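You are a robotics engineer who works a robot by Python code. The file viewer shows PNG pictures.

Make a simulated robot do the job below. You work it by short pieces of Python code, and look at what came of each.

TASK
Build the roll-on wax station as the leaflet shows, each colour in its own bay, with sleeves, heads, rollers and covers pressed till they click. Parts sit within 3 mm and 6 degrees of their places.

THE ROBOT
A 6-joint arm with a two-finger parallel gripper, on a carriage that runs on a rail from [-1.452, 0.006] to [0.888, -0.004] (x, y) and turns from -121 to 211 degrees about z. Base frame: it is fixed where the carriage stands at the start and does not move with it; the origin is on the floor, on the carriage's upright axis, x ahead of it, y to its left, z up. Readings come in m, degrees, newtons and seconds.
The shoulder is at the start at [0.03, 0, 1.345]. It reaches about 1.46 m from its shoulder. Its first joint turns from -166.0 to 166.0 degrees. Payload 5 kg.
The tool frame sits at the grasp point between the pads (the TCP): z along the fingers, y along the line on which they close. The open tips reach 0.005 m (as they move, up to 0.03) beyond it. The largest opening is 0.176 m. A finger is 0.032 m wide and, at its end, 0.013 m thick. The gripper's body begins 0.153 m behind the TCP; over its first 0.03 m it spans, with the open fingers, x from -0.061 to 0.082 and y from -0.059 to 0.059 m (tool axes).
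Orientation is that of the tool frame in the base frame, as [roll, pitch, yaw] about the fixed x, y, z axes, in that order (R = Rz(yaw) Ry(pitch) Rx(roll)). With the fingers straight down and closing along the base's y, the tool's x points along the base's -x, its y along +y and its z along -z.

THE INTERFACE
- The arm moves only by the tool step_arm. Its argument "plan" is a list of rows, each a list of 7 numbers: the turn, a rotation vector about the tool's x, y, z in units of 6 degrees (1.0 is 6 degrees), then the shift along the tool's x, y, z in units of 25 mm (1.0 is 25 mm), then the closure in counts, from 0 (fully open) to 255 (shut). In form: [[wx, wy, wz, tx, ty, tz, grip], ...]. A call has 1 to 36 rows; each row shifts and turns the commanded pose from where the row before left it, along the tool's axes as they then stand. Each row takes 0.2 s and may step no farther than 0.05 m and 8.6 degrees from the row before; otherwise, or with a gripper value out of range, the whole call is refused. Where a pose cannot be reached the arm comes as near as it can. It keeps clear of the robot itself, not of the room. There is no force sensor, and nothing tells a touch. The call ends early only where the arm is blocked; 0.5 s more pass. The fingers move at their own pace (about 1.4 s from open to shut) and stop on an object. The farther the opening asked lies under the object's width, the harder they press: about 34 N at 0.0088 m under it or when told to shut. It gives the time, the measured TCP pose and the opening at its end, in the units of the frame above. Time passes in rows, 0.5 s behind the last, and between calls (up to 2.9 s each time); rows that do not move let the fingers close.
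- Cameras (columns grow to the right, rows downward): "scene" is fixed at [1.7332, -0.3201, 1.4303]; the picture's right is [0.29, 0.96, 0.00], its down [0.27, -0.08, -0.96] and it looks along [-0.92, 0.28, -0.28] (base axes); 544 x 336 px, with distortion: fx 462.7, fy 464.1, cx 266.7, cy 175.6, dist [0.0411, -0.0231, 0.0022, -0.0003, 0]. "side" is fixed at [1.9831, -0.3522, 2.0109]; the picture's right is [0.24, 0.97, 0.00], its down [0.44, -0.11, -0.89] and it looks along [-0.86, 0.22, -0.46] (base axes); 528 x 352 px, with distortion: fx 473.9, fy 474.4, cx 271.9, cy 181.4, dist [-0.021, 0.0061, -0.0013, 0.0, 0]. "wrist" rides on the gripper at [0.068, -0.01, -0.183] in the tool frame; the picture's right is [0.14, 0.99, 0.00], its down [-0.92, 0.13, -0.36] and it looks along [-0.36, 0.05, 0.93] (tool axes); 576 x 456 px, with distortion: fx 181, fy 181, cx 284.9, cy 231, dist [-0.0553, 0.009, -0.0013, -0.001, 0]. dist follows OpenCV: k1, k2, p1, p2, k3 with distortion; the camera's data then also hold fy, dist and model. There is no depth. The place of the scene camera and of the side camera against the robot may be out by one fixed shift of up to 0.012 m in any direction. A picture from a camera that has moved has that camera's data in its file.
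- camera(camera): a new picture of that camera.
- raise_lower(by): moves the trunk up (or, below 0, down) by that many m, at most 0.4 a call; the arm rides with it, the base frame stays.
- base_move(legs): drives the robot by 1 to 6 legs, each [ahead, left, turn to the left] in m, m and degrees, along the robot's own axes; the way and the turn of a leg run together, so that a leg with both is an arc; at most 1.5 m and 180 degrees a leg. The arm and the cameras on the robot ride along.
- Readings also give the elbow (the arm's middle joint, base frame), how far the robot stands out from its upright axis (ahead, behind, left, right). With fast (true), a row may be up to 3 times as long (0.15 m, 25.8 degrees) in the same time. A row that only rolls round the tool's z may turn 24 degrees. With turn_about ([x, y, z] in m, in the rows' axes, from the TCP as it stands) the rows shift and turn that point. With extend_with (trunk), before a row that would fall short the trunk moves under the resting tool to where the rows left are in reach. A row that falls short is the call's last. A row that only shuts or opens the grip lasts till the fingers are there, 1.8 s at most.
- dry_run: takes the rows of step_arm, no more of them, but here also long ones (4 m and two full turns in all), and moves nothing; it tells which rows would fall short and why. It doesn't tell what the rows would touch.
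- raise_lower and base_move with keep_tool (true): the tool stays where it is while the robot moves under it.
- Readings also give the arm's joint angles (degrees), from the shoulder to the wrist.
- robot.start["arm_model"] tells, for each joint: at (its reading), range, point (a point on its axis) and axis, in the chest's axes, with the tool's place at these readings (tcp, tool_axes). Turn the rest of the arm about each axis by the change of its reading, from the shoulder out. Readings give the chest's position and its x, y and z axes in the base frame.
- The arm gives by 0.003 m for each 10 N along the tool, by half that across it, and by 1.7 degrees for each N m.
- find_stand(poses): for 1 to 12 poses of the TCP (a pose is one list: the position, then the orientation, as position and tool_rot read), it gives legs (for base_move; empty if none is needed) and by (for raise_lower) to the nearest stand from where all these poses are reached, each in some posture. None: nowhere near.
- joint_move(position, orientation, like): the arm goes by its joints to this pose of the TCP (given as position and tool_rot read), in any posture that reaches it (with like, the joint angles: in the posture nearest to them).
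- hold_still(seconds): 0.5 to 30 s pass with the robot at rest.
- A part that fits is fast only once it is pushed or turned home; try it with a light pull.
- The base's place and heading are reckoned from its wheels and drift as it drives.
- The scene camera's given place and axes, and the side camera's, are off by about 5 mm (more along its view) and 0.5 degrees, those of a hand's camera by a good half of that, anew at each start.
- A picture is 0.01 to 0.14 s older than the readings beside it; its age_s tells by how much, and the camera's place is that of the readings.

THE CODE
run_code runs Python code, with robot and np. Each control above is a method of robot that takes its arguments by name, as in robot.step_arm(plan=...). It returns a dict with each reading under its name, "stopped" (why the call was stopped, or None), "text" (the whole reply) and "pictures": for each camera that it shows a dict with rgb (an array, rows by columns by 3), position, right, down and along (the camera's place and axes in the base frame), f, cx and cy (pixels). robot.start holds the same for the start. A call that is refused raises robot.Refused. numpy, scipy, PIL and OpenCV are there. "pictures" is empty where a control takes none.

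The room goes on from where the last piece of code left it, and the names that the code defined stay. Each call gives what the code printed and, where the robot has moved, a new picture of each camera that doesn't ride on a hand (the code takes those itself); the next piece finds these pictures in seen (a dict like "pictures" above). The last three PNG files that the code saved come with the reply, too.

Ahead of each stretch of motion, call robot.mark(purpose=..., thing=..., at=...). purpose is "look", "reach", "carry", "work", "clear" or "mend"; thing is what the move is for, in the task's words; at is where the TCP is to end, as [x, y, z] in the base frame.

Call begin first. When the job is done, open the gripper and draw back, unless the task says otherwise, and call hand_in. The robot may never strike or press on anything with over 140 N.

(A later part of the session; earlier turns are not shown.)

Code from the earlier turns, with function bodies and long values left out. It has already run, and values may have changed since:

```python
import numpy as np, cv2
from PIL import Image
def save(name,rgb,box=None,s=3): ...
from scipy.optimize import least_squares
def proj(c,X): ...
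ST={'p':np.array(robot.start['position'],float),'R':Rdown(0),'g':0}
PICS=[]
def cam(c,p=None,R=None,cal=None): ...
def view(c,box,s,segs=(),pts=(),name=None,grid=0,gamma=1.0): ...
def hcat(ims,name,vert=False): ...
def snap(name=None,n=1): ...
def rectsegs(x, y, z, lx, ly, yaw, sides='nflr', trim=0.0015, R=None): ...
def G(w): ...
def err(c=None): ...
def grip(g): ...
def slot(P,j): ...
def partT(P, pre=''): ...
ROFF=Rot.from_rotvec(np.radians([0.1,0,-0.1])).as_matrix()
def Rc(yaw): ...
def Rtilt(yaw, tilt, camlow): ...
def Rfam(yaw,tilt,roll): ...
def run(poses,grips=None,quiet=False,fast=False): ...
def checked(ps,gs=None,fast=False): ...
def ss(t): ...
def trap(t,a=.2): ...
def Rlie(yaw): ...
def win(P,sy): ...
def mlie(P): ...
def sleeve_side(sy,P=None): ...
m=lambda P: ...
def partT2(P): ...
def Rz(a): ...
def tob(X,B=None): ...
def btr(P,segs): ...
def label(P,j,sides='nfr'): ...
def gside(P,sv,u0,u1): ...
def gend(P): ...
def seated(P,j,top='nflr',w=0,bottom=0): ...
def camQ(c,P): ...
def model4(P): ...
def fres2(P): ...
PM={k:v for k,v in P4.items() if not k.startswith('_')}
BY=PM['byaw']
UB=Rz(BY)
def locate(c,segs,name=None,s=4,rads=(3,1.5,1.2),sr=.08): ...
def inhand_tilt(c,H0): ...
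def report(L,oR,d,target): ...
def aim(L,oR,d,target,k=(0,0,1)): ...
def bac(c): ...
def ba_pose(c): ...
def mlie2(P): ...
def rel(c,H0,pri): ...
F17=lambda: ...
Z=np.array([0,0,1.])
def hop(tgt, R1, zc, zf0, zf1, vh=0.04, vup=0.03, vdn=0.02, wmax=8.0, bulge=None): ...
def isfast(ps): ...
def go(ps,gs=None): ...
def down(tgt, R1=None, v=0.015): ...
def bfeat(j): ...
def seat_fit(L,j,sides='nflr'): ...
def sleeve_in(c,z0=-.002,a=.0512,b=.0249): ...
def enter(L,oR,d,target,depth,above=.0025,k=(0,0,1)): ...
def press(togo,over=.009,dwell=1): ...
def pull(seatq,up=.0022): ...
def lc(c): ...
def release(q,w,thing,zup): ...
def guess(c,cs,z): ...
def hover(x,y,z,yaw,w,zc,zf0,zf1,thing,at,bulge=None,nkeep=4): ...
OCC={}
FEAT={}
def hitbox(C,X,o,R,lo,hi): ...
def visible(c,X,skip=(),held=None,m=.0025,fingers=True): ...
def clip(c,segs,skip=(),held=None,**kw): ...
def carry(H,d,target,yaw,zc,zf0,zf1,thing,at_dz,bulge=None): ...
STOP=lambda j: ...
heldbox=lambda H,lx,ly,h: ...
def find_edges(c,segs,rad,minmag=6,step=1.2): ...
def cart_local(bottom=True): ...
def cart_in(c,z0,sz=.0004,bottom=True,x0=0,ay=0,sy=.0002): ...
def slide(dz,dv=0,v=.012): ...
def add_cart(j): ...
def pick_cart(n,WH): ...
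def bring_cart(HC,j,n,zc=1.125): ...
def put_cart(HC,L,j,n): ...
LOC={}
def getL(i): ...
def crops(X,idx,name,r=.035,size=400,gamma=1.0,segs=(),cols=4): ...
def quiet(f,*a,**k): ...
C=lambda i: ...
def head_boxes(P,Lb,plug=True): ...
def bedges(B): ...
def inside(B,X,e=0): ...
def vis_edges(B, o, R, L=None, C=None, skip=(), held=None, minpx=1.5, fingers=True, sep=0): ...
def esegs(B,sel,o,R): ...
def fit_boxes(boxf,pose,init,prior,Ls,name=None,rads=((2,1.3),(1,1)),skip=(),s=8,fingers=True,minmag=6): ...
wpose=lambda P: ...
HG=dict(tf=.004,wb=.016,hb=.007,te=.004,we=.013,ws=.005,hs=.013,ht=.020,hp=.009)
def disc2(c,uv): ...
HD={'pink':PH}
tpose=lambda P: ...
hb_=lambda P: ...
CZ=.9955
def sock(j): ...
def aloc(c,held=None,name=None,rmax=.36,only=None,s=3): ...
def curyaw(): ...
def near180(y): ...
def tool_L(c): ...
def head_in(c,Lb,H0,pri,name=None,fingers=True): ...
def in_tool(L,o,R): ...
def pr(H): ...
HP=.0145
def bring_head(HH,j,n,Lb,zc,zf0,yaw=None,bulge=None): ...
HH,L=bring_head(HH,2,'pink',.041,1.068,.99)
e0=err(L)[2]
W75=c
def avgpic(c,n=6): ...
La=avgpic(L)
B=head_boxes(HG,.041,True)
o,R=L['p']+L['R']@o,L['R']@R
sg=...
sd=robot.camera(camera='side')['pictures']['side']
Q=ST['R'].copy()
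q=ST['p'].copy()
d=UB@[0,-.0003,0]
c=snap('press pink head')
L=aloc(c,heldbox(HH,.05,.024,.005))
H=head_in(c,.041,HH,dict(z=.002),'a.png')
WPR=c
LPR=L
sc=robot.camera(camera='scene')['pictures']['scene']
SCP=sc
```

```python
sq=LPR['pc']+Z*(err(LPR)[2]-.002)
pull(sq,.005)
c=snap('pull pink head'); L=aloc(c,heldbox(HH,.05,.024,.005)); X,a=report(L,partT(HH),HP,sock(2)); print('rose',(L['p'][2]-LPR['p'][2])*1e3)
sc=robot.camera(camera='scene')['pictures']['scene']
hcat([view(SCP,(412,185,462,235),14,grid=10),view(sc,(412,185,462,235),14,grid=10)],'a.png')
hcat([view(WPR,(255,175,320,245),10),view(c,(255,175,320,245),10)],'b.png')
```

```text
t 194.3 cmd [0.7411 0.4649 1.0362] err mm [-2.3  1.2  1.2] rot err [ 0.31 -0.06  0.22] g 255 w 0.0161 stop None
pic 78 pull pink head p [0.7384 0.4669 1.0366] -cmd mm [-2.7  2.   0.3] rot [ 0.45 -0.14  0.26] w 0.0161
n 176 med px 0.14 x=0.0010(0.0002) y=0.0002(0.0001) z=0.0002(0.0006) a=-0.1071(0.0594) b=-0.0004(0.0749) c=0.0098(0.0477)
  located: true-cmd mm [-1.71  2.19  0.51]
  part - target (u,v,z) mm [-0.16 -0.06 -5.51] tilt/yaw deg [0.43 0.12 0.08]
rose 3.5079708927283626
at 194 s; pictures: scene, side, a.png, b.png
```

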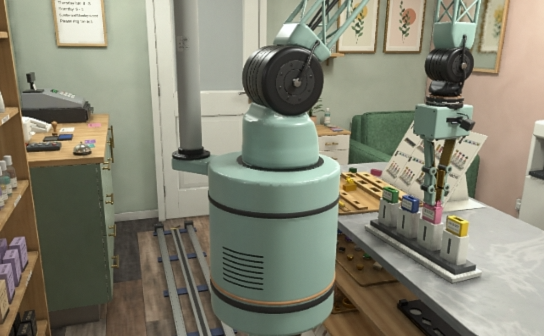

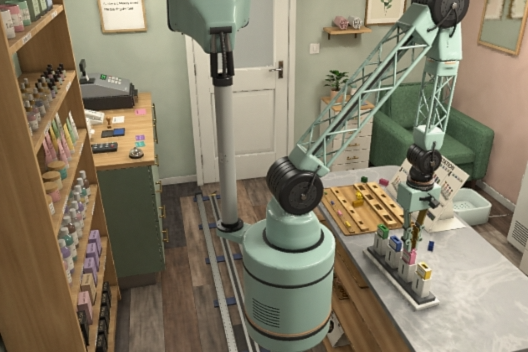

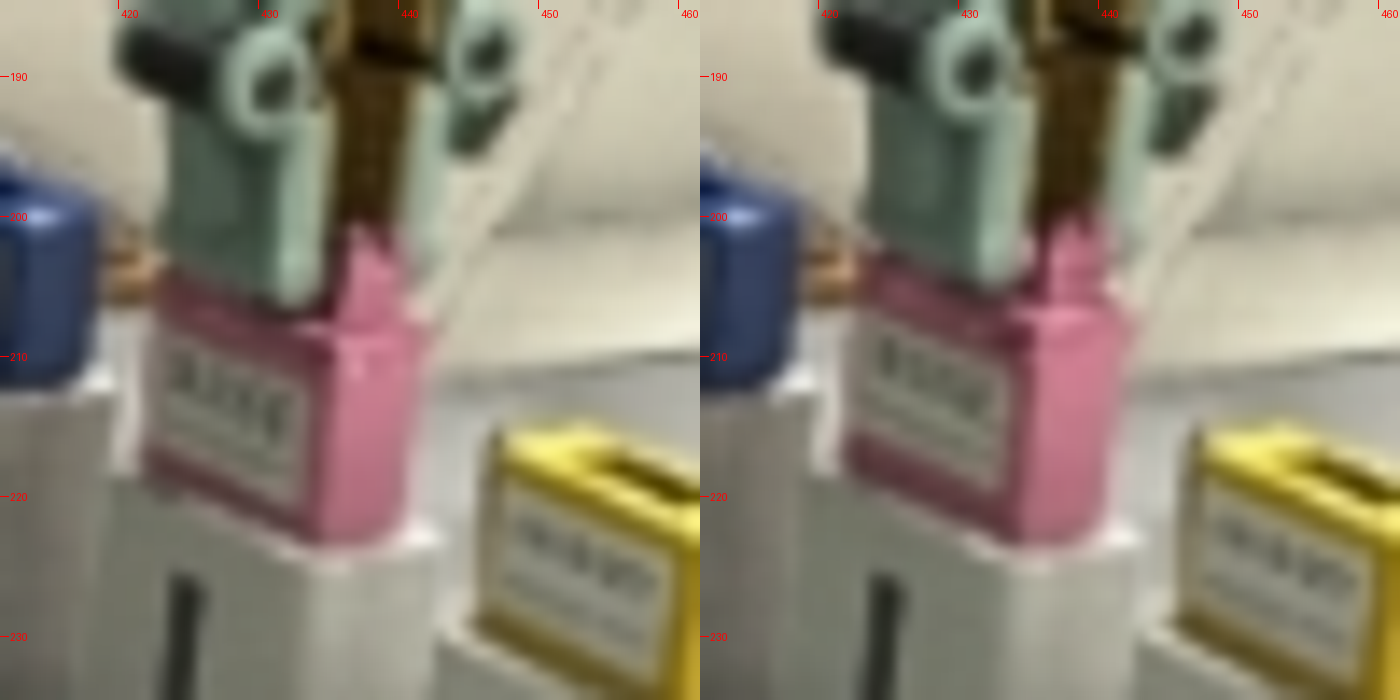

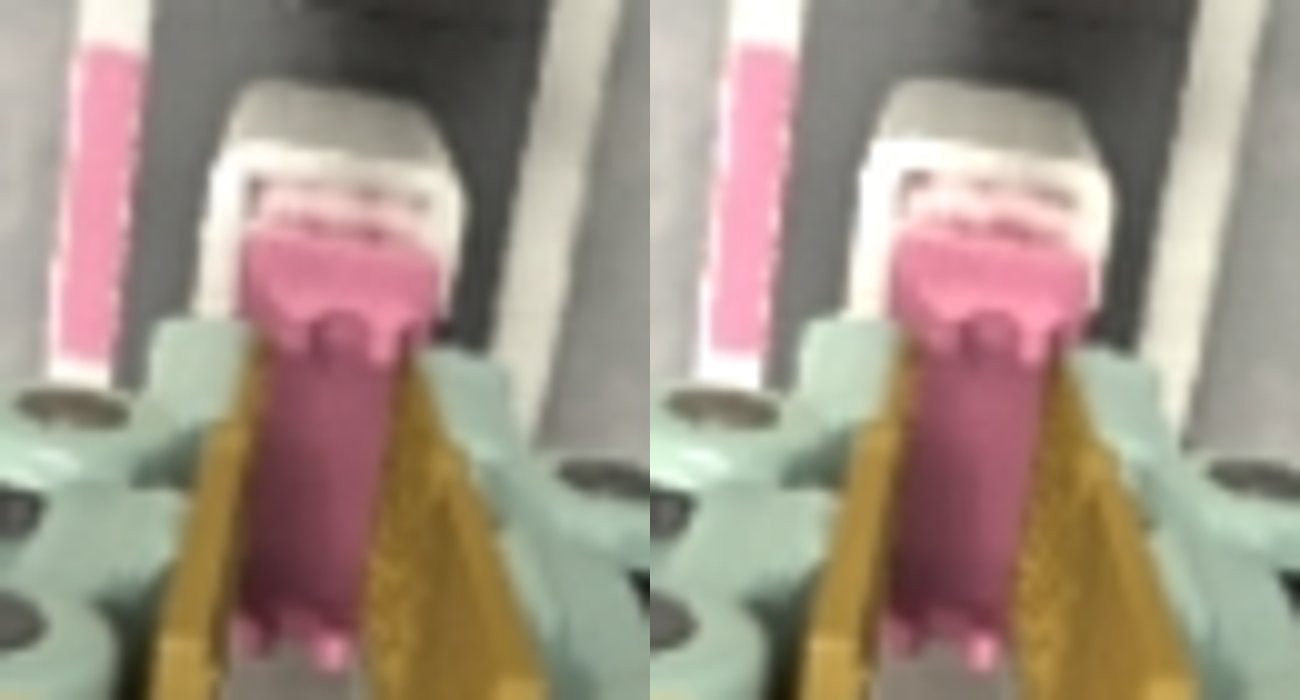

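```python
HZ=CZ+HG['tf']; LBS={0:.025,1:.033,2:.041,3:.0495}; HS_={}
def head_done(j,n,dz,w=.030):
    q=ST['p']-Z*dz; robot.mark(purpose='clear',thing=n+' head',at=[float(q[0]),float(q[1]),1.07])
    run([(ST['p']-Z*dz*.6,ST['R'].copy()),(q,ST['R'].copy()),(q,ST['R'].copy())],[255,255,G(w)])
    OCC[f'hd{j}']=(np.array([*sock(j)[:2],HZ+.0195]),UB,LBS[j],.016,.02); OCC[f'ct{j}']=(np.array([*sock(j)[:2],HZ]),UB,.05,.024,.045)
    c=snap('rel '+n+' head'); L=aloc(c)
    k=fit_boxes(hb_,wpose,dict(HG,x=sock(j)[0],y=sock(j)[1],z=HZ,yaw=BY,Lb=LBS[j]),dict(x=.001,y=.001,z=.0004,yaw=.7),[L],'c.png',s=12,skip=(f'hd{j}',f'ct{j}'),rads=((1.5,1.2),(1,1)))
    HS_[j]=k; print('  head on stack (u,v,z)',UB.T@(wpose(k)[0]-slot(PM,j))*1e3,k['yaw']-BY); return L
head_done(2,'pink',.0045)
k=HD['green']; WH=hover(k['x'],k['y'],.931,k['yaw']+180,.030,1.075,1.06,.97,'green head',(k['x'],k['y'],.896))
L=aloc(WH,name='b.png'); save('a.png',WH['rgb'],(0,0,576,370),2.6)
def refit_head(k,L): return fit_boxes(hb_,tpose,{q:v for q,v in k.items() if q!='_E'},dict(x=.002,y=.002,z=.0003,yaw=1),[L],'d.png',s=12)
k['tx']=k['ty']=0; k['z']=.8641; k2=refit_head(k,L)
```

```text
t 195.3 cmd [0.7411 0.4649 1.0317] err mm [-1.8  1.5  0.7] rot err [0.2  0.03 0.12] g 212.0 w 0.0301 stop None
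pic 79 rel pink head p [0.74   0.4659 1.033 ] -cmd mm [-1.2  1.   1.2] rot [ 0.39 -0.24  0.19] w 0.0301
n 231 med px 0.14 x=-0.0007(0.0002) y=0.0010(0.0001) z=-0.0002(0.0003) a=-0.1008(0.0560) b=0.0151(0.0733) c=0.0324(0.0394)
  located: true-cmd mm [-1.88  1.96  1.  ]
n 217 med px 0.27 x=0.7385(0.0002) y=0.4673(0.0001) z=0.9999(0.0004) yaw=6.5473(0.3119)
  head on stack (u,v,z) [ -0.74    -0.352  116.2422] 0.3826434616994705
t 199.3 cmd [0.4539 0.5036 0.9319] err mm [-1.8  2.7  1.5] rot err [ 0.18 -0.05  0.35] g 212.0 w 0.0301 stop None
18 [11.4, 49.2, 0.0, 128.8, -4.9, 1.8, 3.8]
pic 80 hover green head p [0.4518 0.5047 0.9316] -cmd mm [-2.   1.2 -0.3] rot [ 0.13 -0.17  0.34] w 0.0301
n 310 med px 0.12 x=-0.0001(0.0001) y=0.0005(0.0001) z=0.0007(0.0001) a=-0.0490(0.0367) b=0.0400(0.0249) c=-0.0297(0.0299)
  located: true-cmd mm [-2.14  1.69  0.4 ]
n 179 med px 0.18 x=0.4537(0.0001) y=0.5038(0.0001) z=0.8641(0.0003) yaw=-55.7429(0.4124)
at 199 s; pictures: scene, side, b.png, a.png, d.png
```

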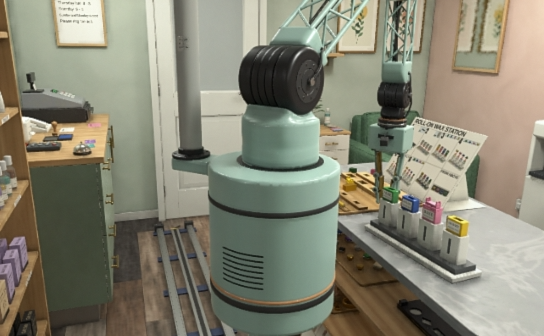

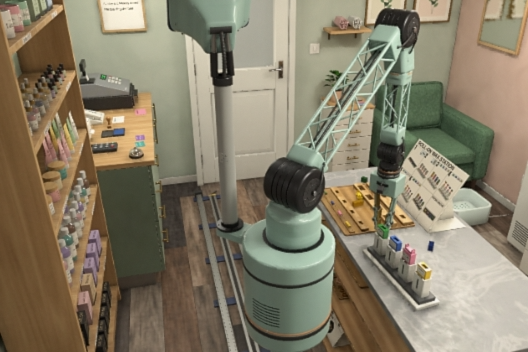

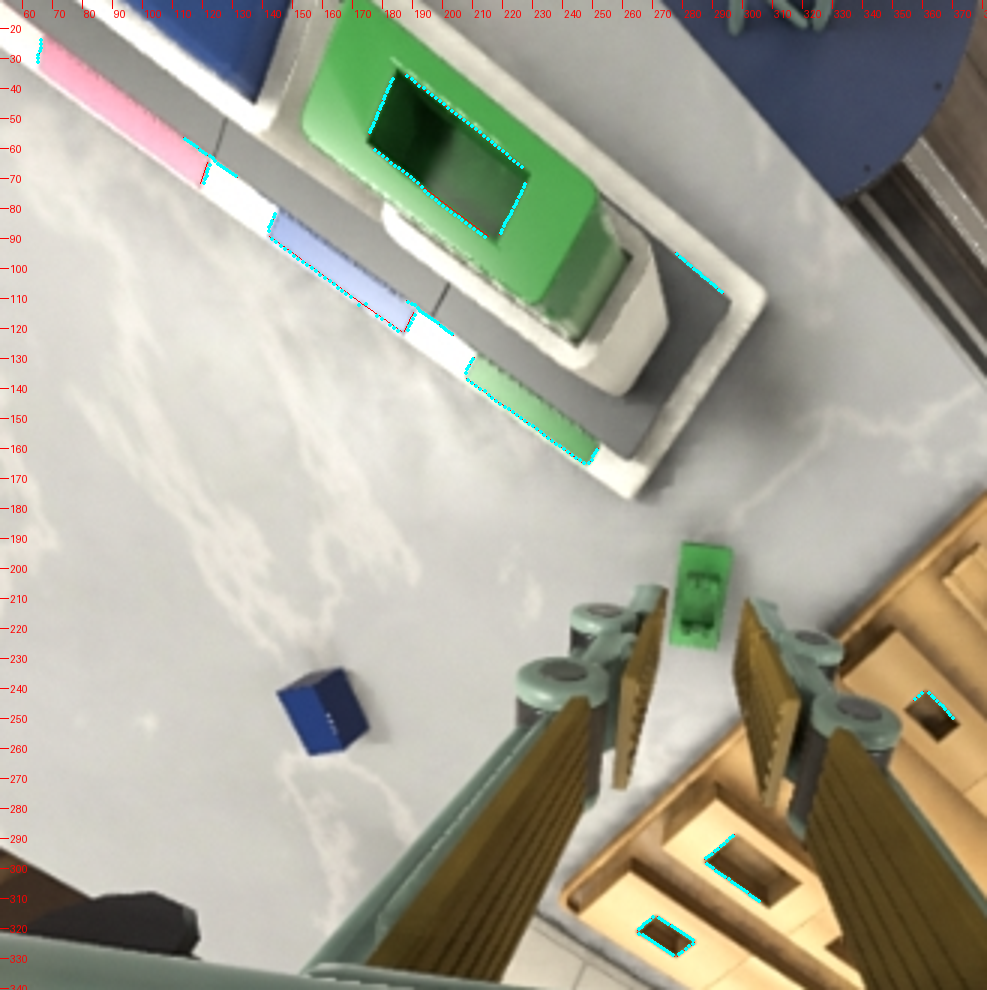

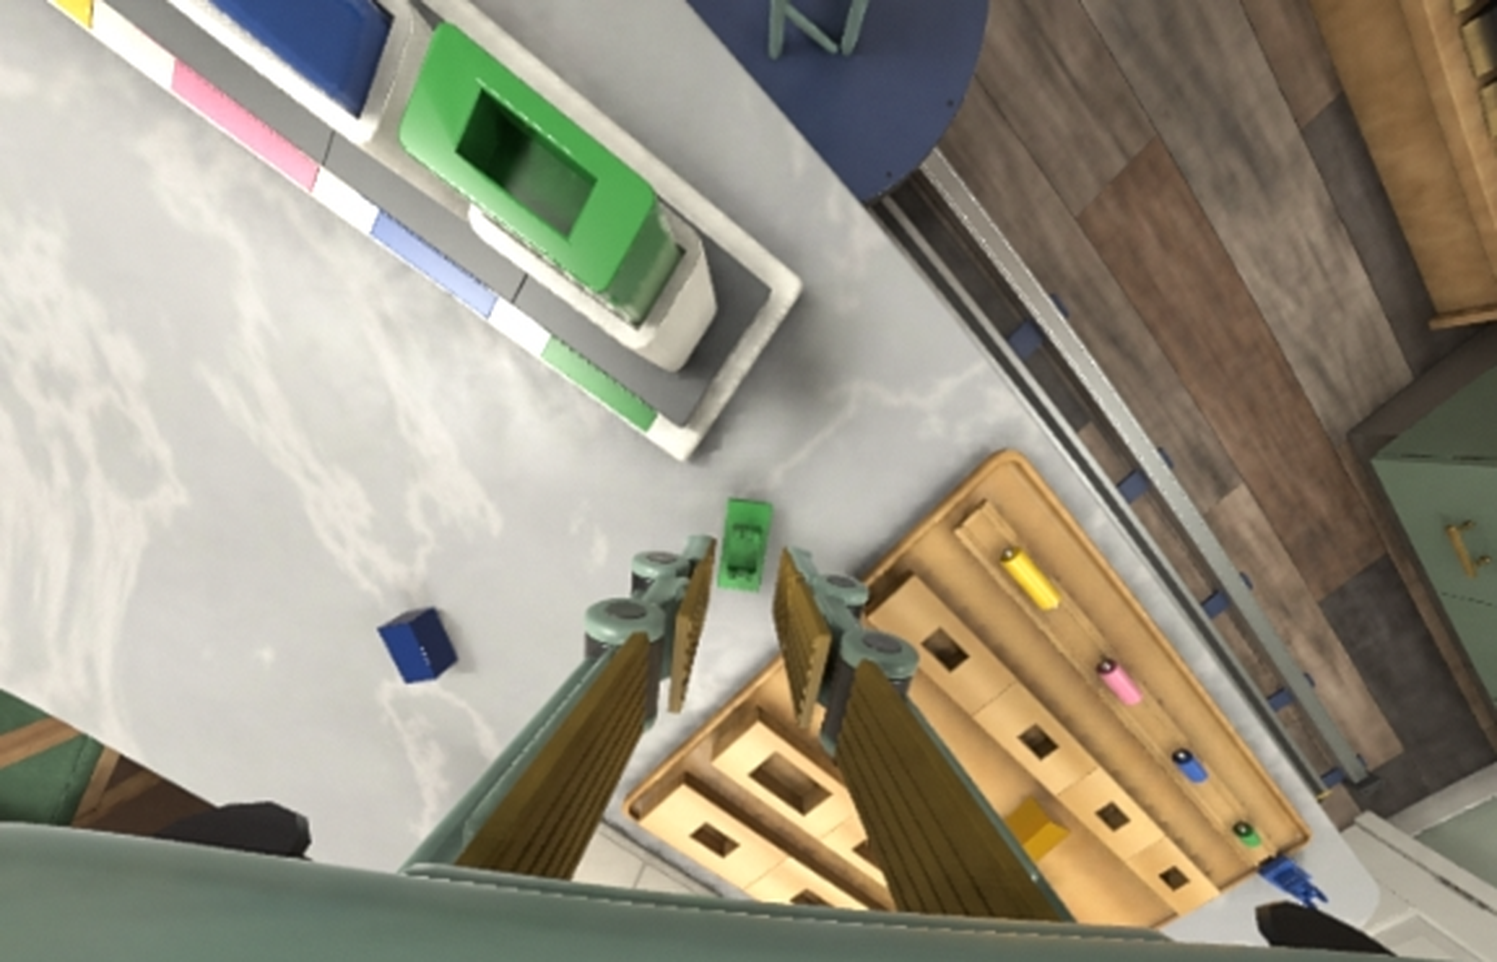

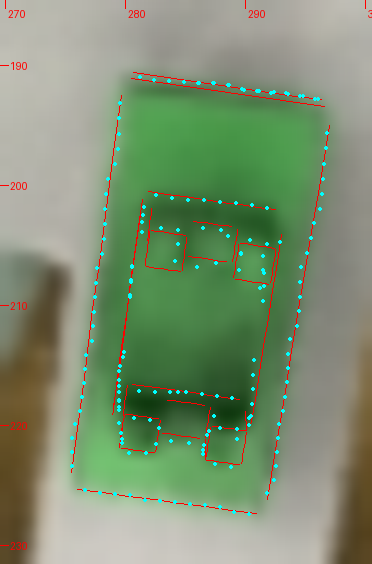

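```python
def pick_head(k2,L,n,Lb,dz=.0315,R1=None):
    o,R=tpose(k2); R1=Rc(near180(k2['yaw'])) if R1 is None else R1; t=o-(ROFF.T@R1)[:,2]*dz
    go(down(t-err(L),R1,v=.010))
    c0=snap('around '+n+' head'); L=aloc(c0); H0=in_tool(L,o,R); pr(H0)
    H0=head_in(c0,Lb,H0,dict(x=.001,y=.001,z=.0003,az=.5)); pr(H0); assert abs(H0['y'])<.0015 and abs(H0['z']-dz)<.0016
    grip(255); c=snap('held '+n+' head'); assert abs(c['w']-.016)<.0015
    H=head_in(c,Lb,dict(H0,y=0,az=0,ax=0),dict(x=.001,y=.0002,z=.0002,ay=.3),'d.png'); pr(H)
    hcat([view(c0,(255,185,320,260),10),view(c,(255,185,320,260),10)],'e.png'); return H
HH=pick_head(k2,L,'green',.025)
HH,L=bring_head(HH,0,'green',.025,1.066,1.04)
```

```text
t 200.6 cmd [0.4558 0.5021 0.8952] err mm [-2.2  2.3  2.2] rot err [-0.02  0.06  0.34] g 212.0 w 0.0301 stop None
pic 81 around green head p [0.455  0.5046 0.8952] -cmd mm [-0.8  2.5 -0. ] rot [-0.09 -0.05  0.37] w 0.0301
n 249 med px 0.13 x=-0.0011(0.0001) y=-0.0003(0.0001) z=0.0009(0.0002) a=-0.0850(0.0340) b=0.0375(0.0322) c=-0.0895(0.0324)
  located: true-cmd mm [-1.93  2.21  0.89]
  in tool {'x': 0.28, 'y': 0.45, 'z': 31.98, 'ax': 0.03, 'ay': -0.07, 'az': 0.18}
n 204 med px 0.22 x=0.0002(0.0001) y=0.0004(0.0001) z=0.0320(0.0003) az=0.1437(0.3072)
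  in tool {'x': 0.18, 'y': 0.4, 'z': 31.99, 'ax': 0.03, 'ay': -0.07, 'az': 0.14}
t 201.4 cmd [0.4558 0.5021 0.8952] err mm [-2.2  2.1  2.5] rot err [-0.02  0.06  0.44] g 255 w 0.0159 stop None
pic 82 held green head p [0.4549 0.5044 0.8954] -cmd mm [-0.9  2.2  0.2] rot [-0.06 -0.03  0.39] w 0.0159
n 106 med px 0.37 x=-0.0001(0.0001) y=0.0000(0.0001) z=0.0320(0.0002) ay=0.0212(0.2649)
  in tool {'x': -0.08, 'y': 0.04, 'z': 31.97, 'ax': 0.0, 'ay': 0.02, 'az': 0.0}
t 205.3 cmd [0.5652 0.4483 1.0481] err mm [-1.3  2.2  1.4] rot err [-0.09 -0.1   0.64] g 255 w 0.0159 stop None
17 [18.9, 35.2, 0.0, 142.0, -5.2, 2.8, -65.5]
pic 83 pre green head p [0.5651 0.4495 1.049 ] -cmd mm [-0.1  1.2  0.9] rot [ 0.21 -0.25  0.51] w 0.0159
n 102 med px 0.43 x=-0.0002(0.0001) z=0.0320(0.0002) ay=0.0776(0.2632)
  in tool {'x': -0.18, 'y': 0.04, 'z': 31.97, 'ax': 0.0, 'ay': 0.08, 'az': 0.0}
n 317 med px 0.14 x=-0.0012(0.0002) y=0.0013(0.0002) z=0.0004(0.0005) a=-0.1094(0.0552) b=0.0107(0.0647) c=0.0089(0.0410)
  located: true-cmd mm [-1.38  2.46  1.35]
  part - target (u,v,z) mm [-0.08  2.12  7.49] tilt/yaw deg [ 0.18 -0.33  0.42]
at 205 s; pictures: scene, side, b.png, a.png, c.png
```

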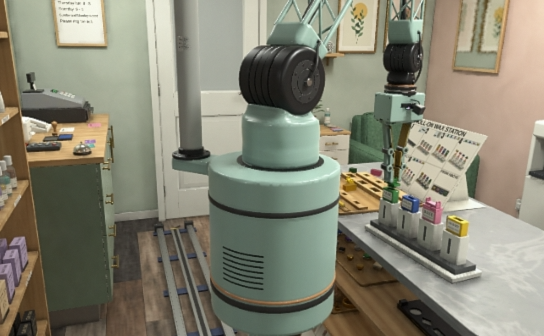

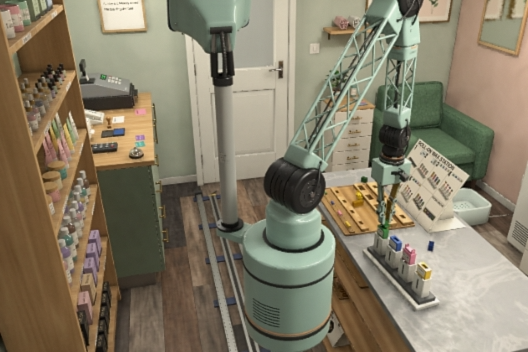

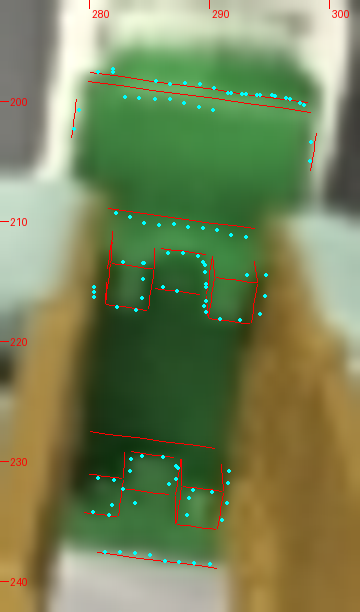

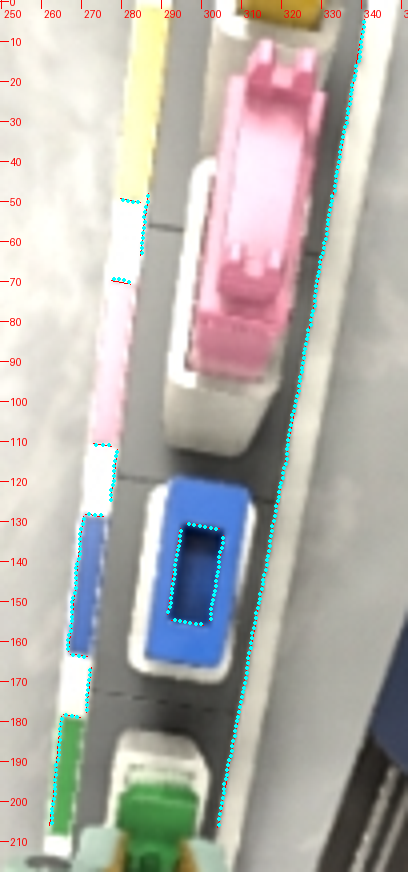

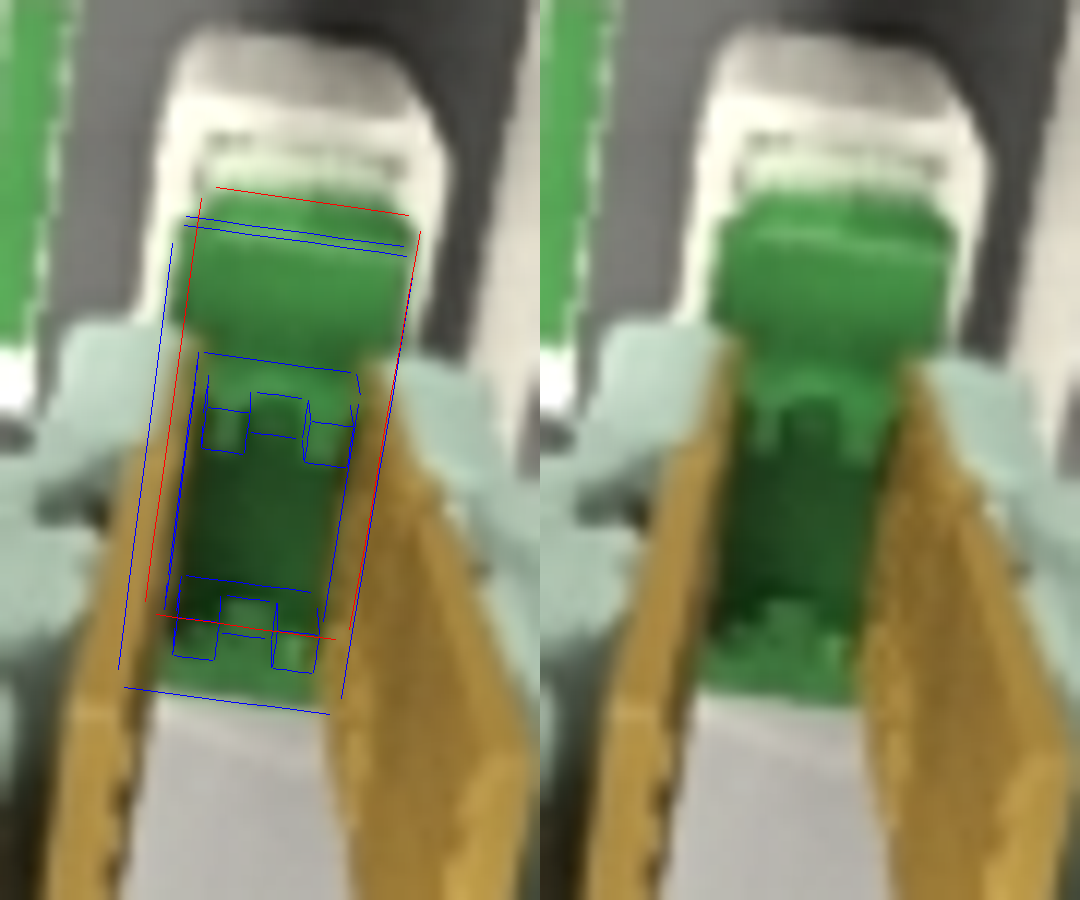

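```python
import inspect
e0=err(L)[2]; FEAT.pop('ct0')
robot.mark(purpose='carry',thing='green head',at=list(map(float,sock(0)+Z*.036)))
enter(L,partT(HH),HP,sock(0),.005,above=.003)
c=snap('green head entered'); L=aloc(c,heldbox(HH,.05,.024,.005),'a.png',s=4); report(L,partT(HH),HP,sock(0)); print('resist',(err(L)[2]-e0)*1e3, err(L)*1e3)
H2=head_in(c,.025,HH,dict(x=.0007,z=.0003,ay=.5),'b.png'); pr(H2)
```

```text
part - target (u,v,z) mm [-0.08  2.12  4.49] tilt/yaw deg [ 0.18 -0.33  0.42]
t 206.5 cmd [0.5655 0.4463 1.0356] err mm [-1.   1.   2.9] rot err [0.1  0.02 0.55] g 255 w 0.0159 stop None
pic 84 green head entered p [0.5649 0.4482 1.0387] -cmd mm [-0.6  1.9  3.1] rot [ 0.25 -0.22  0.61] w 0.0159
n 316 med px 0.1 x=-0.0003(0.0002) y=0.0001(0.0002) z=0.0010(0.0005) a=-0.1211(0.0535) b=0.0018(0.0633) c=-0.1821(0.0405)
  located: true-cmd mm [-0.94  2.05  4.11]
  part - target (u,v,z) mm [ 0.38 -0.43 -2.25] tilt/yaw deg [ 0.21 -0.32 -0.08]
resist 2.753549969461755 [-0.9428  2.0488  4.107 ]
n 94 med px 0.38 x=-0.0001(0.0002) z=0.0320(0.0003) ay=0.2102(0.3937)
  in tool {'x': -0.14, 'y': 0.04, 'z': 31.96, 'ax': 0.0, 'ay': 0.21, 'az': 0.0}
at 206 s; pictures: scene, side, a.png, b.png
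```

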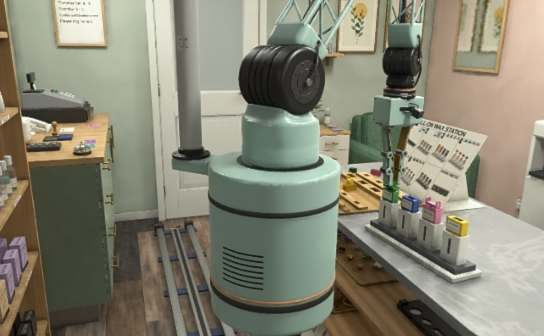

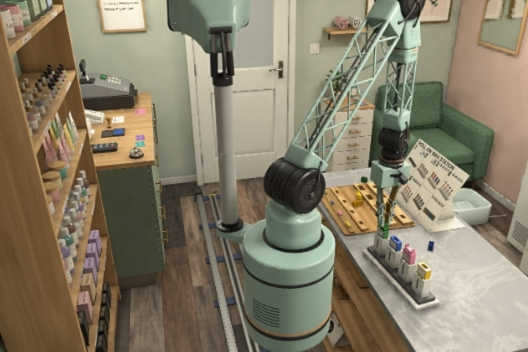

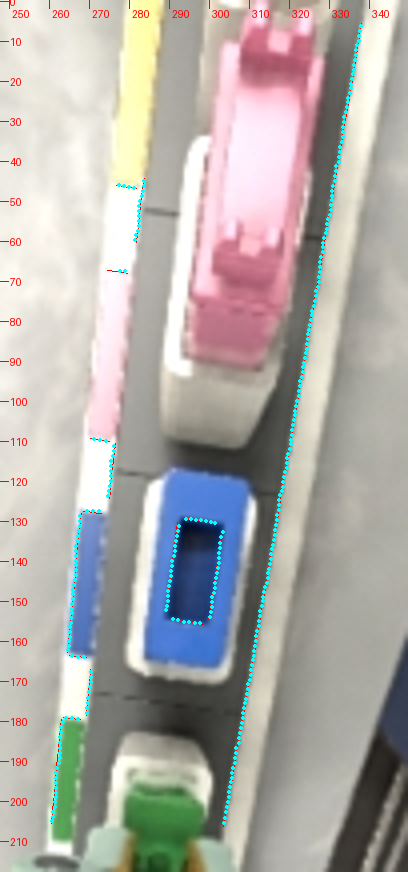

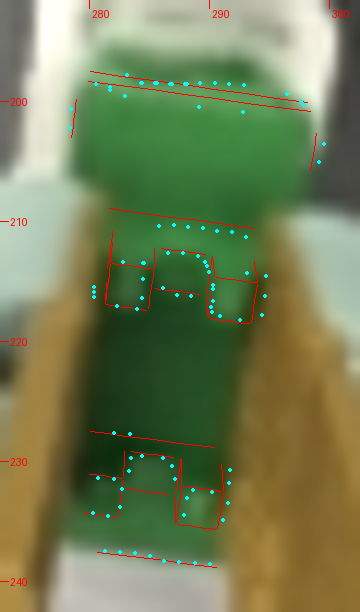

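```python
robot.mark(purpose='work',thing='green head',at=list(map(float,sock(0)+Z*.036)))
q=ST['p'].copy()+UB@np.array([-.0003,.0004,0]); Q=ST['R'].copy(); T=.005+.0105
run([(q-Z*T*min(i/4,1),Q) for i in range(1,6)]); seatq=q-Z*.005
c=snap('green head pressed'); L=aloc(c,heldbox(HH,.05,.024,.005)); report(L,partT(HH),HP,sock(0)); print('resist',(err(L)[2]-e0)*1e3)
H2=head_in(c,.025,HH,dict(x=.0007,z=.0007,ay=.5)); pr(H2)
s0=robot.camera(camera='scene')['pictures']['scene']
pull(seatq,.005)
c1=snap('green head pulled'); L=aloc(c1,heldbox(HH,.05,.024,.005)); report(L,partT(HH),HP,sock(0)); print('resist',(err(L)[2]-e0)*1e3)
s1=robot.camera(camera='scene')['pictures']['scene']
def scrop(s,box,k=10): return Image.fromarray(np.asarray(s['rgb'])).crop(box).resize(((box[2]-box[0])*k,(box[3]-box[1])*k),Image.BICUBIC)
hcat([scrop(s0,(370,170,420,240)),scrop(s1,(370,170,420,240))],'a.png')
hcat([view(c,(265,170,310,255),10),view(c1,(265,170,310,255),10)],'b.png')
```

```text
t 207.5 cmd [0.5652 0.4466 1.0201] err mm [-0.2  0.7 12.5] rot err [0.18 0.23 0.45] g 255 w 0.0159 stop None
pic 85 green head pressed p [0.5663 0.4492 1.0331] -cmd mm [ 1.1  2.6 13. ] rot [0.4  0.03 0.49] w 0.0159
n 318 med px 0.11 x=-0.0014(0.0002) y=-0.0010(0.0001) z=0.0005(0.0005) a=-0.0985(0.0513) b=0.0387(0.0649) c=-0.0800(0.0412)
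  located: true-cmd mm [-0.32  1.55 13.43]
  part - target (u,v,z) mm [ 0.43 -0.44 -8.42] tilt/yaw deg [ 0.4  -0.06 -0.11]
resist 12.078464855918014
n 101 med px 0.48 x=-0.0004(0.0002) z=0.0322(0.0006) ay=0.0424(0.4078)
  in tool {'x': -0.44, 'y': 0.04, 'z': 32.2, 'ax': 0.0, 'ay': 0.04, 'az': 0.0}
t 208.6 cmd [0.5652 0.4466 1.0356] err mm [-1.   2.9  0.7] rot err [0.09 0.12 0.45] g 255 w 0.0159 stop None
pic 86 green head pulled p [0.5647 0.448  1.0363] -cmd mm [-0.5  1.3  0.7] rot [0.17 0.01 0.51] w 0.0159
n 323 med px 0.11 x=0.0000(0.0002) y=0.0010(0.0001) z=0.0007(0.0005) a=-0.0503(0.0515) b=-0.0260(0.0650) c=-0.1054(0.0407)
  located: true-cmd mm [-0.52  2.35  1.4 ]
  part - target (u,v,z) mm [ 0.37  0.23 -4.96] tilt/yaw deg [ 0.22 -0.12 -0.11]
resist 0.04278070370711262
at 209 s; pictures: scene, side, a.png, b.png
```

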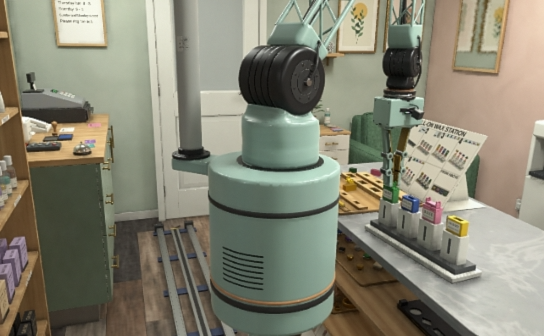

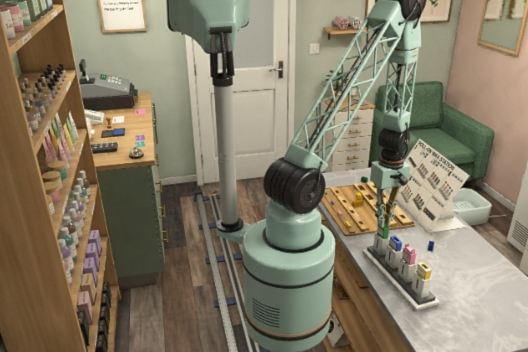

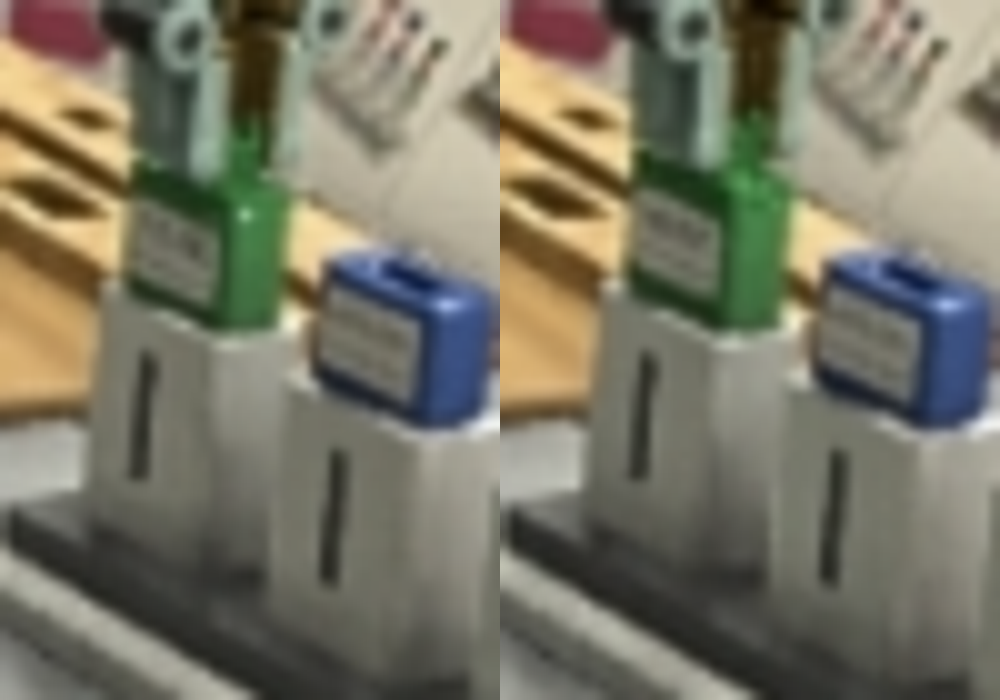

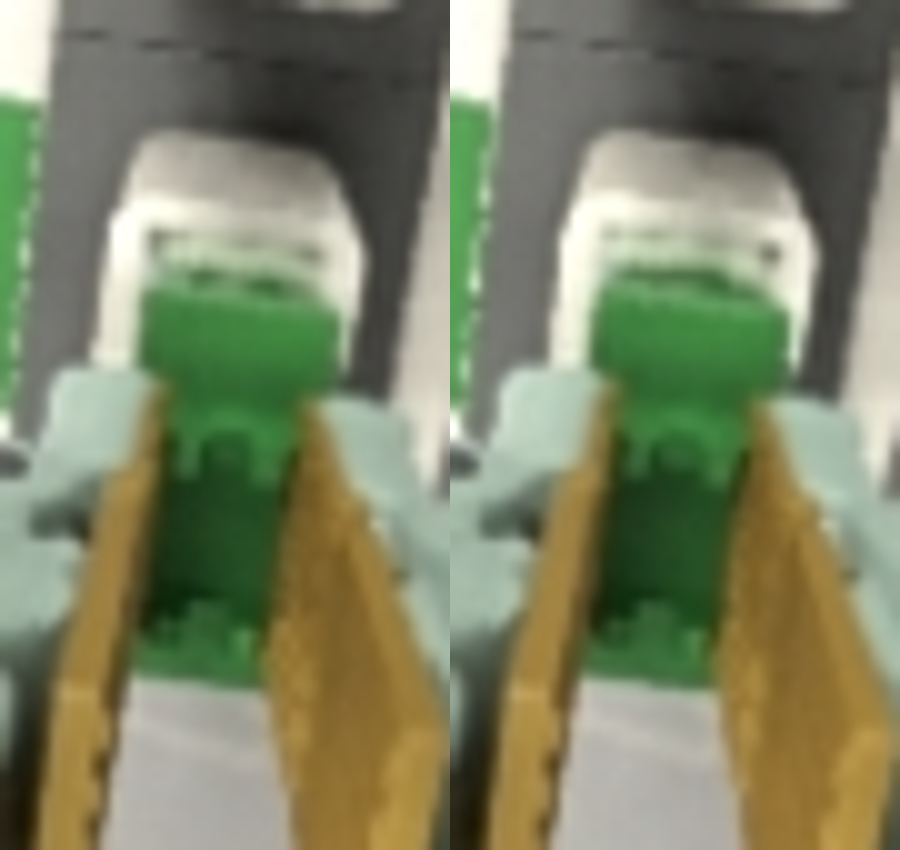

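```python
for i in range(70,87):
    c_=PICS[i]; L_=LOC.get(i)
    print(i,c_.get('name'),c_['pc'],np.round(c_['p'],4),None if L_ is None else np.round(L_['p'],4))
pr(HH)
import cv2
from scipy import ndimage
def shift(sa,sb,box,rng=3):
    A=np.asarray(sa['rgb']).astype(float); B=np.asarray(sb['rgb']).astype(float)
    A=ndimage.gaussian_filter(A,(.6,.6,0)); B=ndimage.gaussian_filter(B,(.6,.6,0))
    yy,xx=np.mgrid[box[1]:box[3],box[0]:box[2]]
    def r(d): return np.concatenate([(ndimage.map_coordinates(B[...,k],[yy+d[1],xx+d[0]],order=3)*d[2]-A[yy,xx,k]).ravel() for k in range(3)])
    return least_squares(r,[0,-.1,1]).x
print('label',shift(s0,s1,(383,189,393,200)),'finger',shift(s0,s1,(384,170,402,184)),'sleeve',shift(s0,s1,(380,203,392,220)))
print(np.linalg.norm(np.array(s0['position'])-sock(0))/464*1e3,'mm/px')
```

```text
70 rel pink [0.7412 0.467  0.9998] [0.7411 0.4696 1.0007] None
71 hover pink head [0.6711 0.6634 0.9319] [0.67   0.6664 0.9342] None
72 around pink head [0.6726 0.662  0.896 ] [0.6714 0.6655 0.8958] None
73 held pink head [0.6726 0.662  0.896 ] [0.6715 0.6663 0.8968] None
74 pre pink head [0.7406 0.4657 1.0479] [0.7387 0.4688 1.0489] None
75 in pink head [0.7419 0.4645 1.0359] [0.7401 0.4674 1.0401] None
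76 in2 pink head [0.7411 0.4652 1.0349] [0.7401 0.4677 1.0383] None
77 press pink head [0.7411 0.4649 1.0199] [0.7384 0.4675 1.0326] None
78 pull pink head [0.7411 0.4649 1.0362] [0.7384 0.4669 1.0366] None
79 rel pink head [0.7411 0.4649 1.0317] [0.74   0.4659 1.033 ] None
80 hover green head [0.4539 0.5036 0.9319] [0.4518 0.5047 0.9316] None
81 around green head [0.4558 0.5021 0.8952] [0.455  0.5046 0.8952] None
82 held green head [0.4558 0.5021 0.8952] [0.4549 0.5044 0.8954] None
83 pre green head [0.5652 0.4483 1.0481] [0.5651 0.4495 1.049 ] None
84 green head entered [0.5655 0.4463 1.0356] [0.5649 0.4482 1.0387] None
85 green head pressed [0.5652 0.4466 1.0201] [0.5663 0.4492 1.0331] None
86 green head pulled [0.5652 0.4466 1.0356] [0.5647 0.448  1.0363] None
  in tool {'x': -0.18, 'y': 0.04, 'z': 31.97, 'ax': 0.0, 'ay': 0.08, 'az': 0.0}
label [ 0.2642 -0.9761  0.9797] finger [ 0.2641 -0.8543  1.0143] sleeve [-0.0622 -0.0516  1.0057]
3.157799680825807 mm/px
at 209 s; pictures: none, as the robot has not moved
```

```python
sv=dict(OCC); OCC.pop('hd2')
for i,Lb in((77,.041),(78,.041),(79,.041)):
    L_=aloc(PICS[i],heldbox(HH,.05,.024,.005)); H_=head_in(PICS[i],Lb,HH,dict(x=.001,z=.001,ay=.5)); print(i,L_['p'],L_['p'][2]-H_['z'])
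OCC.update(sv)
for i,Lb in((82,.025),(83,.025),(85,.025),(86,.025)):
    L_=aloc(PICS[i],heldbox(HH,.05,.024,.005)); H_=head_in(PICS[i],Lb,HH,dict(x=.001,z=.001,ay=.5)); print(i,L_['p'],L_['p'][2]-H_['z'])
```

```text
n 169 med px 0.13 x=0.0011(0.0002) y=-0.0008(0.0001) z=0.0005(0.0005) a=-0.1255(0.0592) b=-0.0280(0.0735) c=-0.0140(0.0481)
  located: true-cmd mm [-1.6   1.86 13.23]
n 89 med px 0.37 x=0.0002(0.0002) z=0.0319(0.0007) ay=-0.1080(0.4168)
77 [0.7395 0.4667 1.0331] 1.0012501855062492
n 168 med px 0.13 x=0.0010(0.0002) y=0.0001(0.0001) z=0.0002(0.0006) a=-0.0989(0.0595) b=0.0005(0.0748) c=0.0290(0.0483)
  located: true-cmd mm [-1.7   2.14  0.49]
n 94 med px 0.34 x=0.0001(0.0002) z=0.0318(0.0007) ay=-0.1703(0.4135)
78 [0.7394 0.467  1.0367] 1.0048948844585348
n 207 med px 0.13 x=-0.0007(0.0002) y=0.0009(0.0001) z=-0.0002(0.0004) a=-0.0795(0.0570) b=0.0203(0.0750) c=0.0653(0.0429)
  located: true-cmd mm [-1.87  1.88  1.05]
n 224 med px 0.38 x=-0.0007(0.0002) z=0.0328(0.0007) ay=-0.1581(0.4259)
79 [0.7393 0.4667 1.0328] 1.0000295956813223
n 161 med px 0.15 x=-0.0009(0.0002) y=-0.0003(0.0001) z=0.0006(0.0002) a=0.0041(0.0764) b=-0.0128(0.0612) c=-0.0896(0.0429)
  located: true-cmd mm [-1.77  1.9   0.76]
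n 106 med px 0.38 x=0.0000(0.0002) z=0.0317(0.0007) ay=0.2392(0.3948)
82 [0.4541 0.504  0.896 ] 0.8642495296412221
n 317 med px 0.14 x=-0.0012(0.0002) y=0.0013(0.0002) z=0.0004(0.0005) a=-0.1094(0.0552) b=0.0107(0.0647) c=0.0089(0.0410)
  located: true-cmd mm [-1.38  2.46  1.35]
n 102 med px 0.44 x=-0.0002(0.0003) z=0.0321(0.0007) ay=0.1809(0.3911)
83 [0.5639 0.4508 1.0495] 1.0173471353886678
n 318 med px 0.11 x=-0.0014(0.0002) y=-0.0010(0.0001) z=0.0005(0.0005) a=-0.0985(0.0513) b=0.0387(0.0649) c=-0.0800(0.0412)
  located: true-cmd mm [-0.32  1.55 13.43]
n 102 med px 0.46 x=-0.0006(0.0003) z=0.0325(0.0008) ay=0.0232(0.4078)
85 [0.5649 0.4482 1.0336] 1.0010396040600784
n 323 med px 0.11 x=0.0000(0.0002) y=0.0010(0.0001) z=0.0007(0.0005) a=-0.0503(0.0515) b=-0.0260(0.0650) c=-0.1054(0.0407)
  located: true-cmd mm [-0.52  2.35  1.4 ]
n 98 med px 0.45 x=-0.0004(0.0003) z=0.0321(0.0008) ay=0.1764(0.4015)
86 [0.5647 0.449  1.037 ] 1.0049307233847888
at 209 s; pictures: none, as the robot has not moved
```

```python
L=head_done(0,'green',.0045)
k=HD['yellow']; print({a:round(float(b),4) for a,b in k.items() if a!='_E'})
k=HD['blue']; print({a:round(float(b),4) for a,b in k.items() if a!='_E'})
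```

```text
t 209.7 cmd [0.5652 0.4466 1.0311] err mm [-0.6  3.8  1.6] rot err [-0.    0.01  0.45] g 212.0 w 0.0293 stop None
pic 87 rel green head p [0.5662 0.45   1.0303] -cmd mm [ 1.   3.4 -0.8] rot [ 0.13 -0.13  0.5 ] w 0.0293
n 312 med px 0.11 x=-0.0012(0.0002) y=-0.0010(0.0001) z=0.0013(0.0005) a=-0.1120(0.0515) b=0.0171(0.0644) c=-0.1059(0.0420)
  located: true-cmd mm [-0.18  2.42  0.47]
n 198 med px 0.23 x=0.5641(0.0002) y=0.4491(0.0001) z=1.0000(0.0004) yaw=6.5234(0.3242)
  head on stack (u,v,z) [  0.0278   0.2995 116.3111] 0.35881602054840656
{'tf': 0.0045, 'wb': 0.0161, 'hb': 0.0079, 'te': 0.004, 'we': 0.0137, 'ws': 0.0056, 'hs': 0.012, 'ht': 0.0193, 'hp': 0.01, 'x': 0.0945, 'y': 0.5591, 'z': 0.8699, 'yaw': -10.6492, 'Lb': 0.0497, 'tx': 0.1297, 'ty': 0.5087}
{'tf': 0.0045, 'wb': 0.0161, 'hb': 0.0079, 'te': 0.004, 'we': 0.0137, 'ws': 0.0056, 'hs': 0.012, 'ht': 0.0193, 'hp': 0.01, 'x': -0.0559, 'y': 0.406, 'z': 0.8657, 'yaw': 6.7464, 'Lb': 0.033, 'tx': -1.8668, 'ty': -6.5156}
at 210 s; pictures: scene, side, c.png
```

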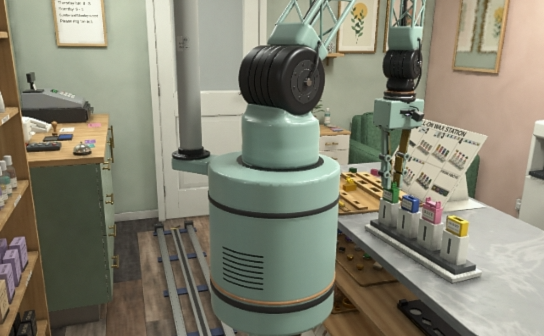

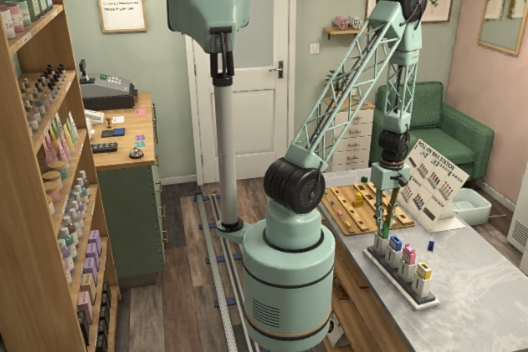

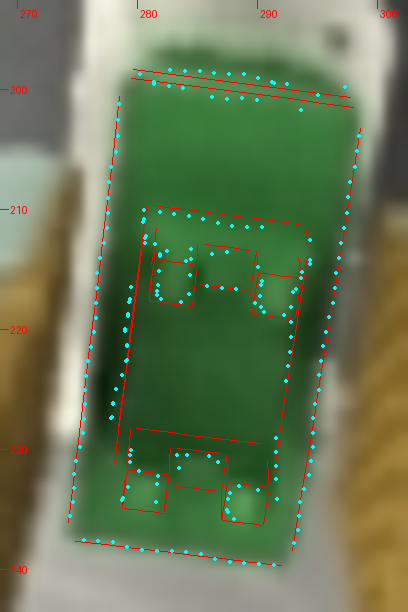

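```python
def near_pics(X,n=8,maxang=55):
    out=[]
    for c_ in PICS:
        cc=cam(c_); d=np.array(X)-cc['position']; dist=np.linalg.norm(d); ang=np.degrees(np.arccos(d@cc['along']/dist))
        if ang<maxang:
            uv=proj(cc,X)[0]
            if 10<uv[0]<566 and 10<uv[1]<440 and visible(c_,np.array([X]),skip=tuple(OCC))[0]: out.append((round(float(dist),3),c_['i'],int(ang)))
    return sorted(out)[:n]
X=[.0945,.5591,.875]; print(near_pics(X,12)); crops(X,[i for _,i,_ in near_pics(X,8)],'a.png',r=.06)
X=[-.0559,.406,.87]; print(near_pics(X,12)); crops(X,[i for _,i,_ in near_pics(X,8)],'b.png',r=.06)
print(len(LOC),[i for i in LOC if LOC[i] is not None])
```

```text
[(0.272, 22, 28), (0.278, 37, 42), (0.278, 38, 42), (0.279, 4, 42), (0.279, 5, 42), (0.28, 65, 17), (0.281, 66, 17), (0.321, 21, 26), (0.324, 36, 39), (0.324, 64, 16), (0.329, 51, 36), (0.329, 52, 36)]
[(0.259, 37, 18), (0.259, 38, 18), (0.307, 36, 17), (0.474, 51, 46), (0.474, 52, 46), (0.498, 50, 42), (0.686, 15, 51), (0.689, 14, 51), (0.699, 13, 49)]
32 [7, 13, 14, 23, 39, 12, 50, 6, 43, 44, 51, 21, 22, 36, 37, 64, 65, 2, 25, 42, 57, 58, 18, 20, 1, 4]
at 210 s; pictures: a.png, b.png
```

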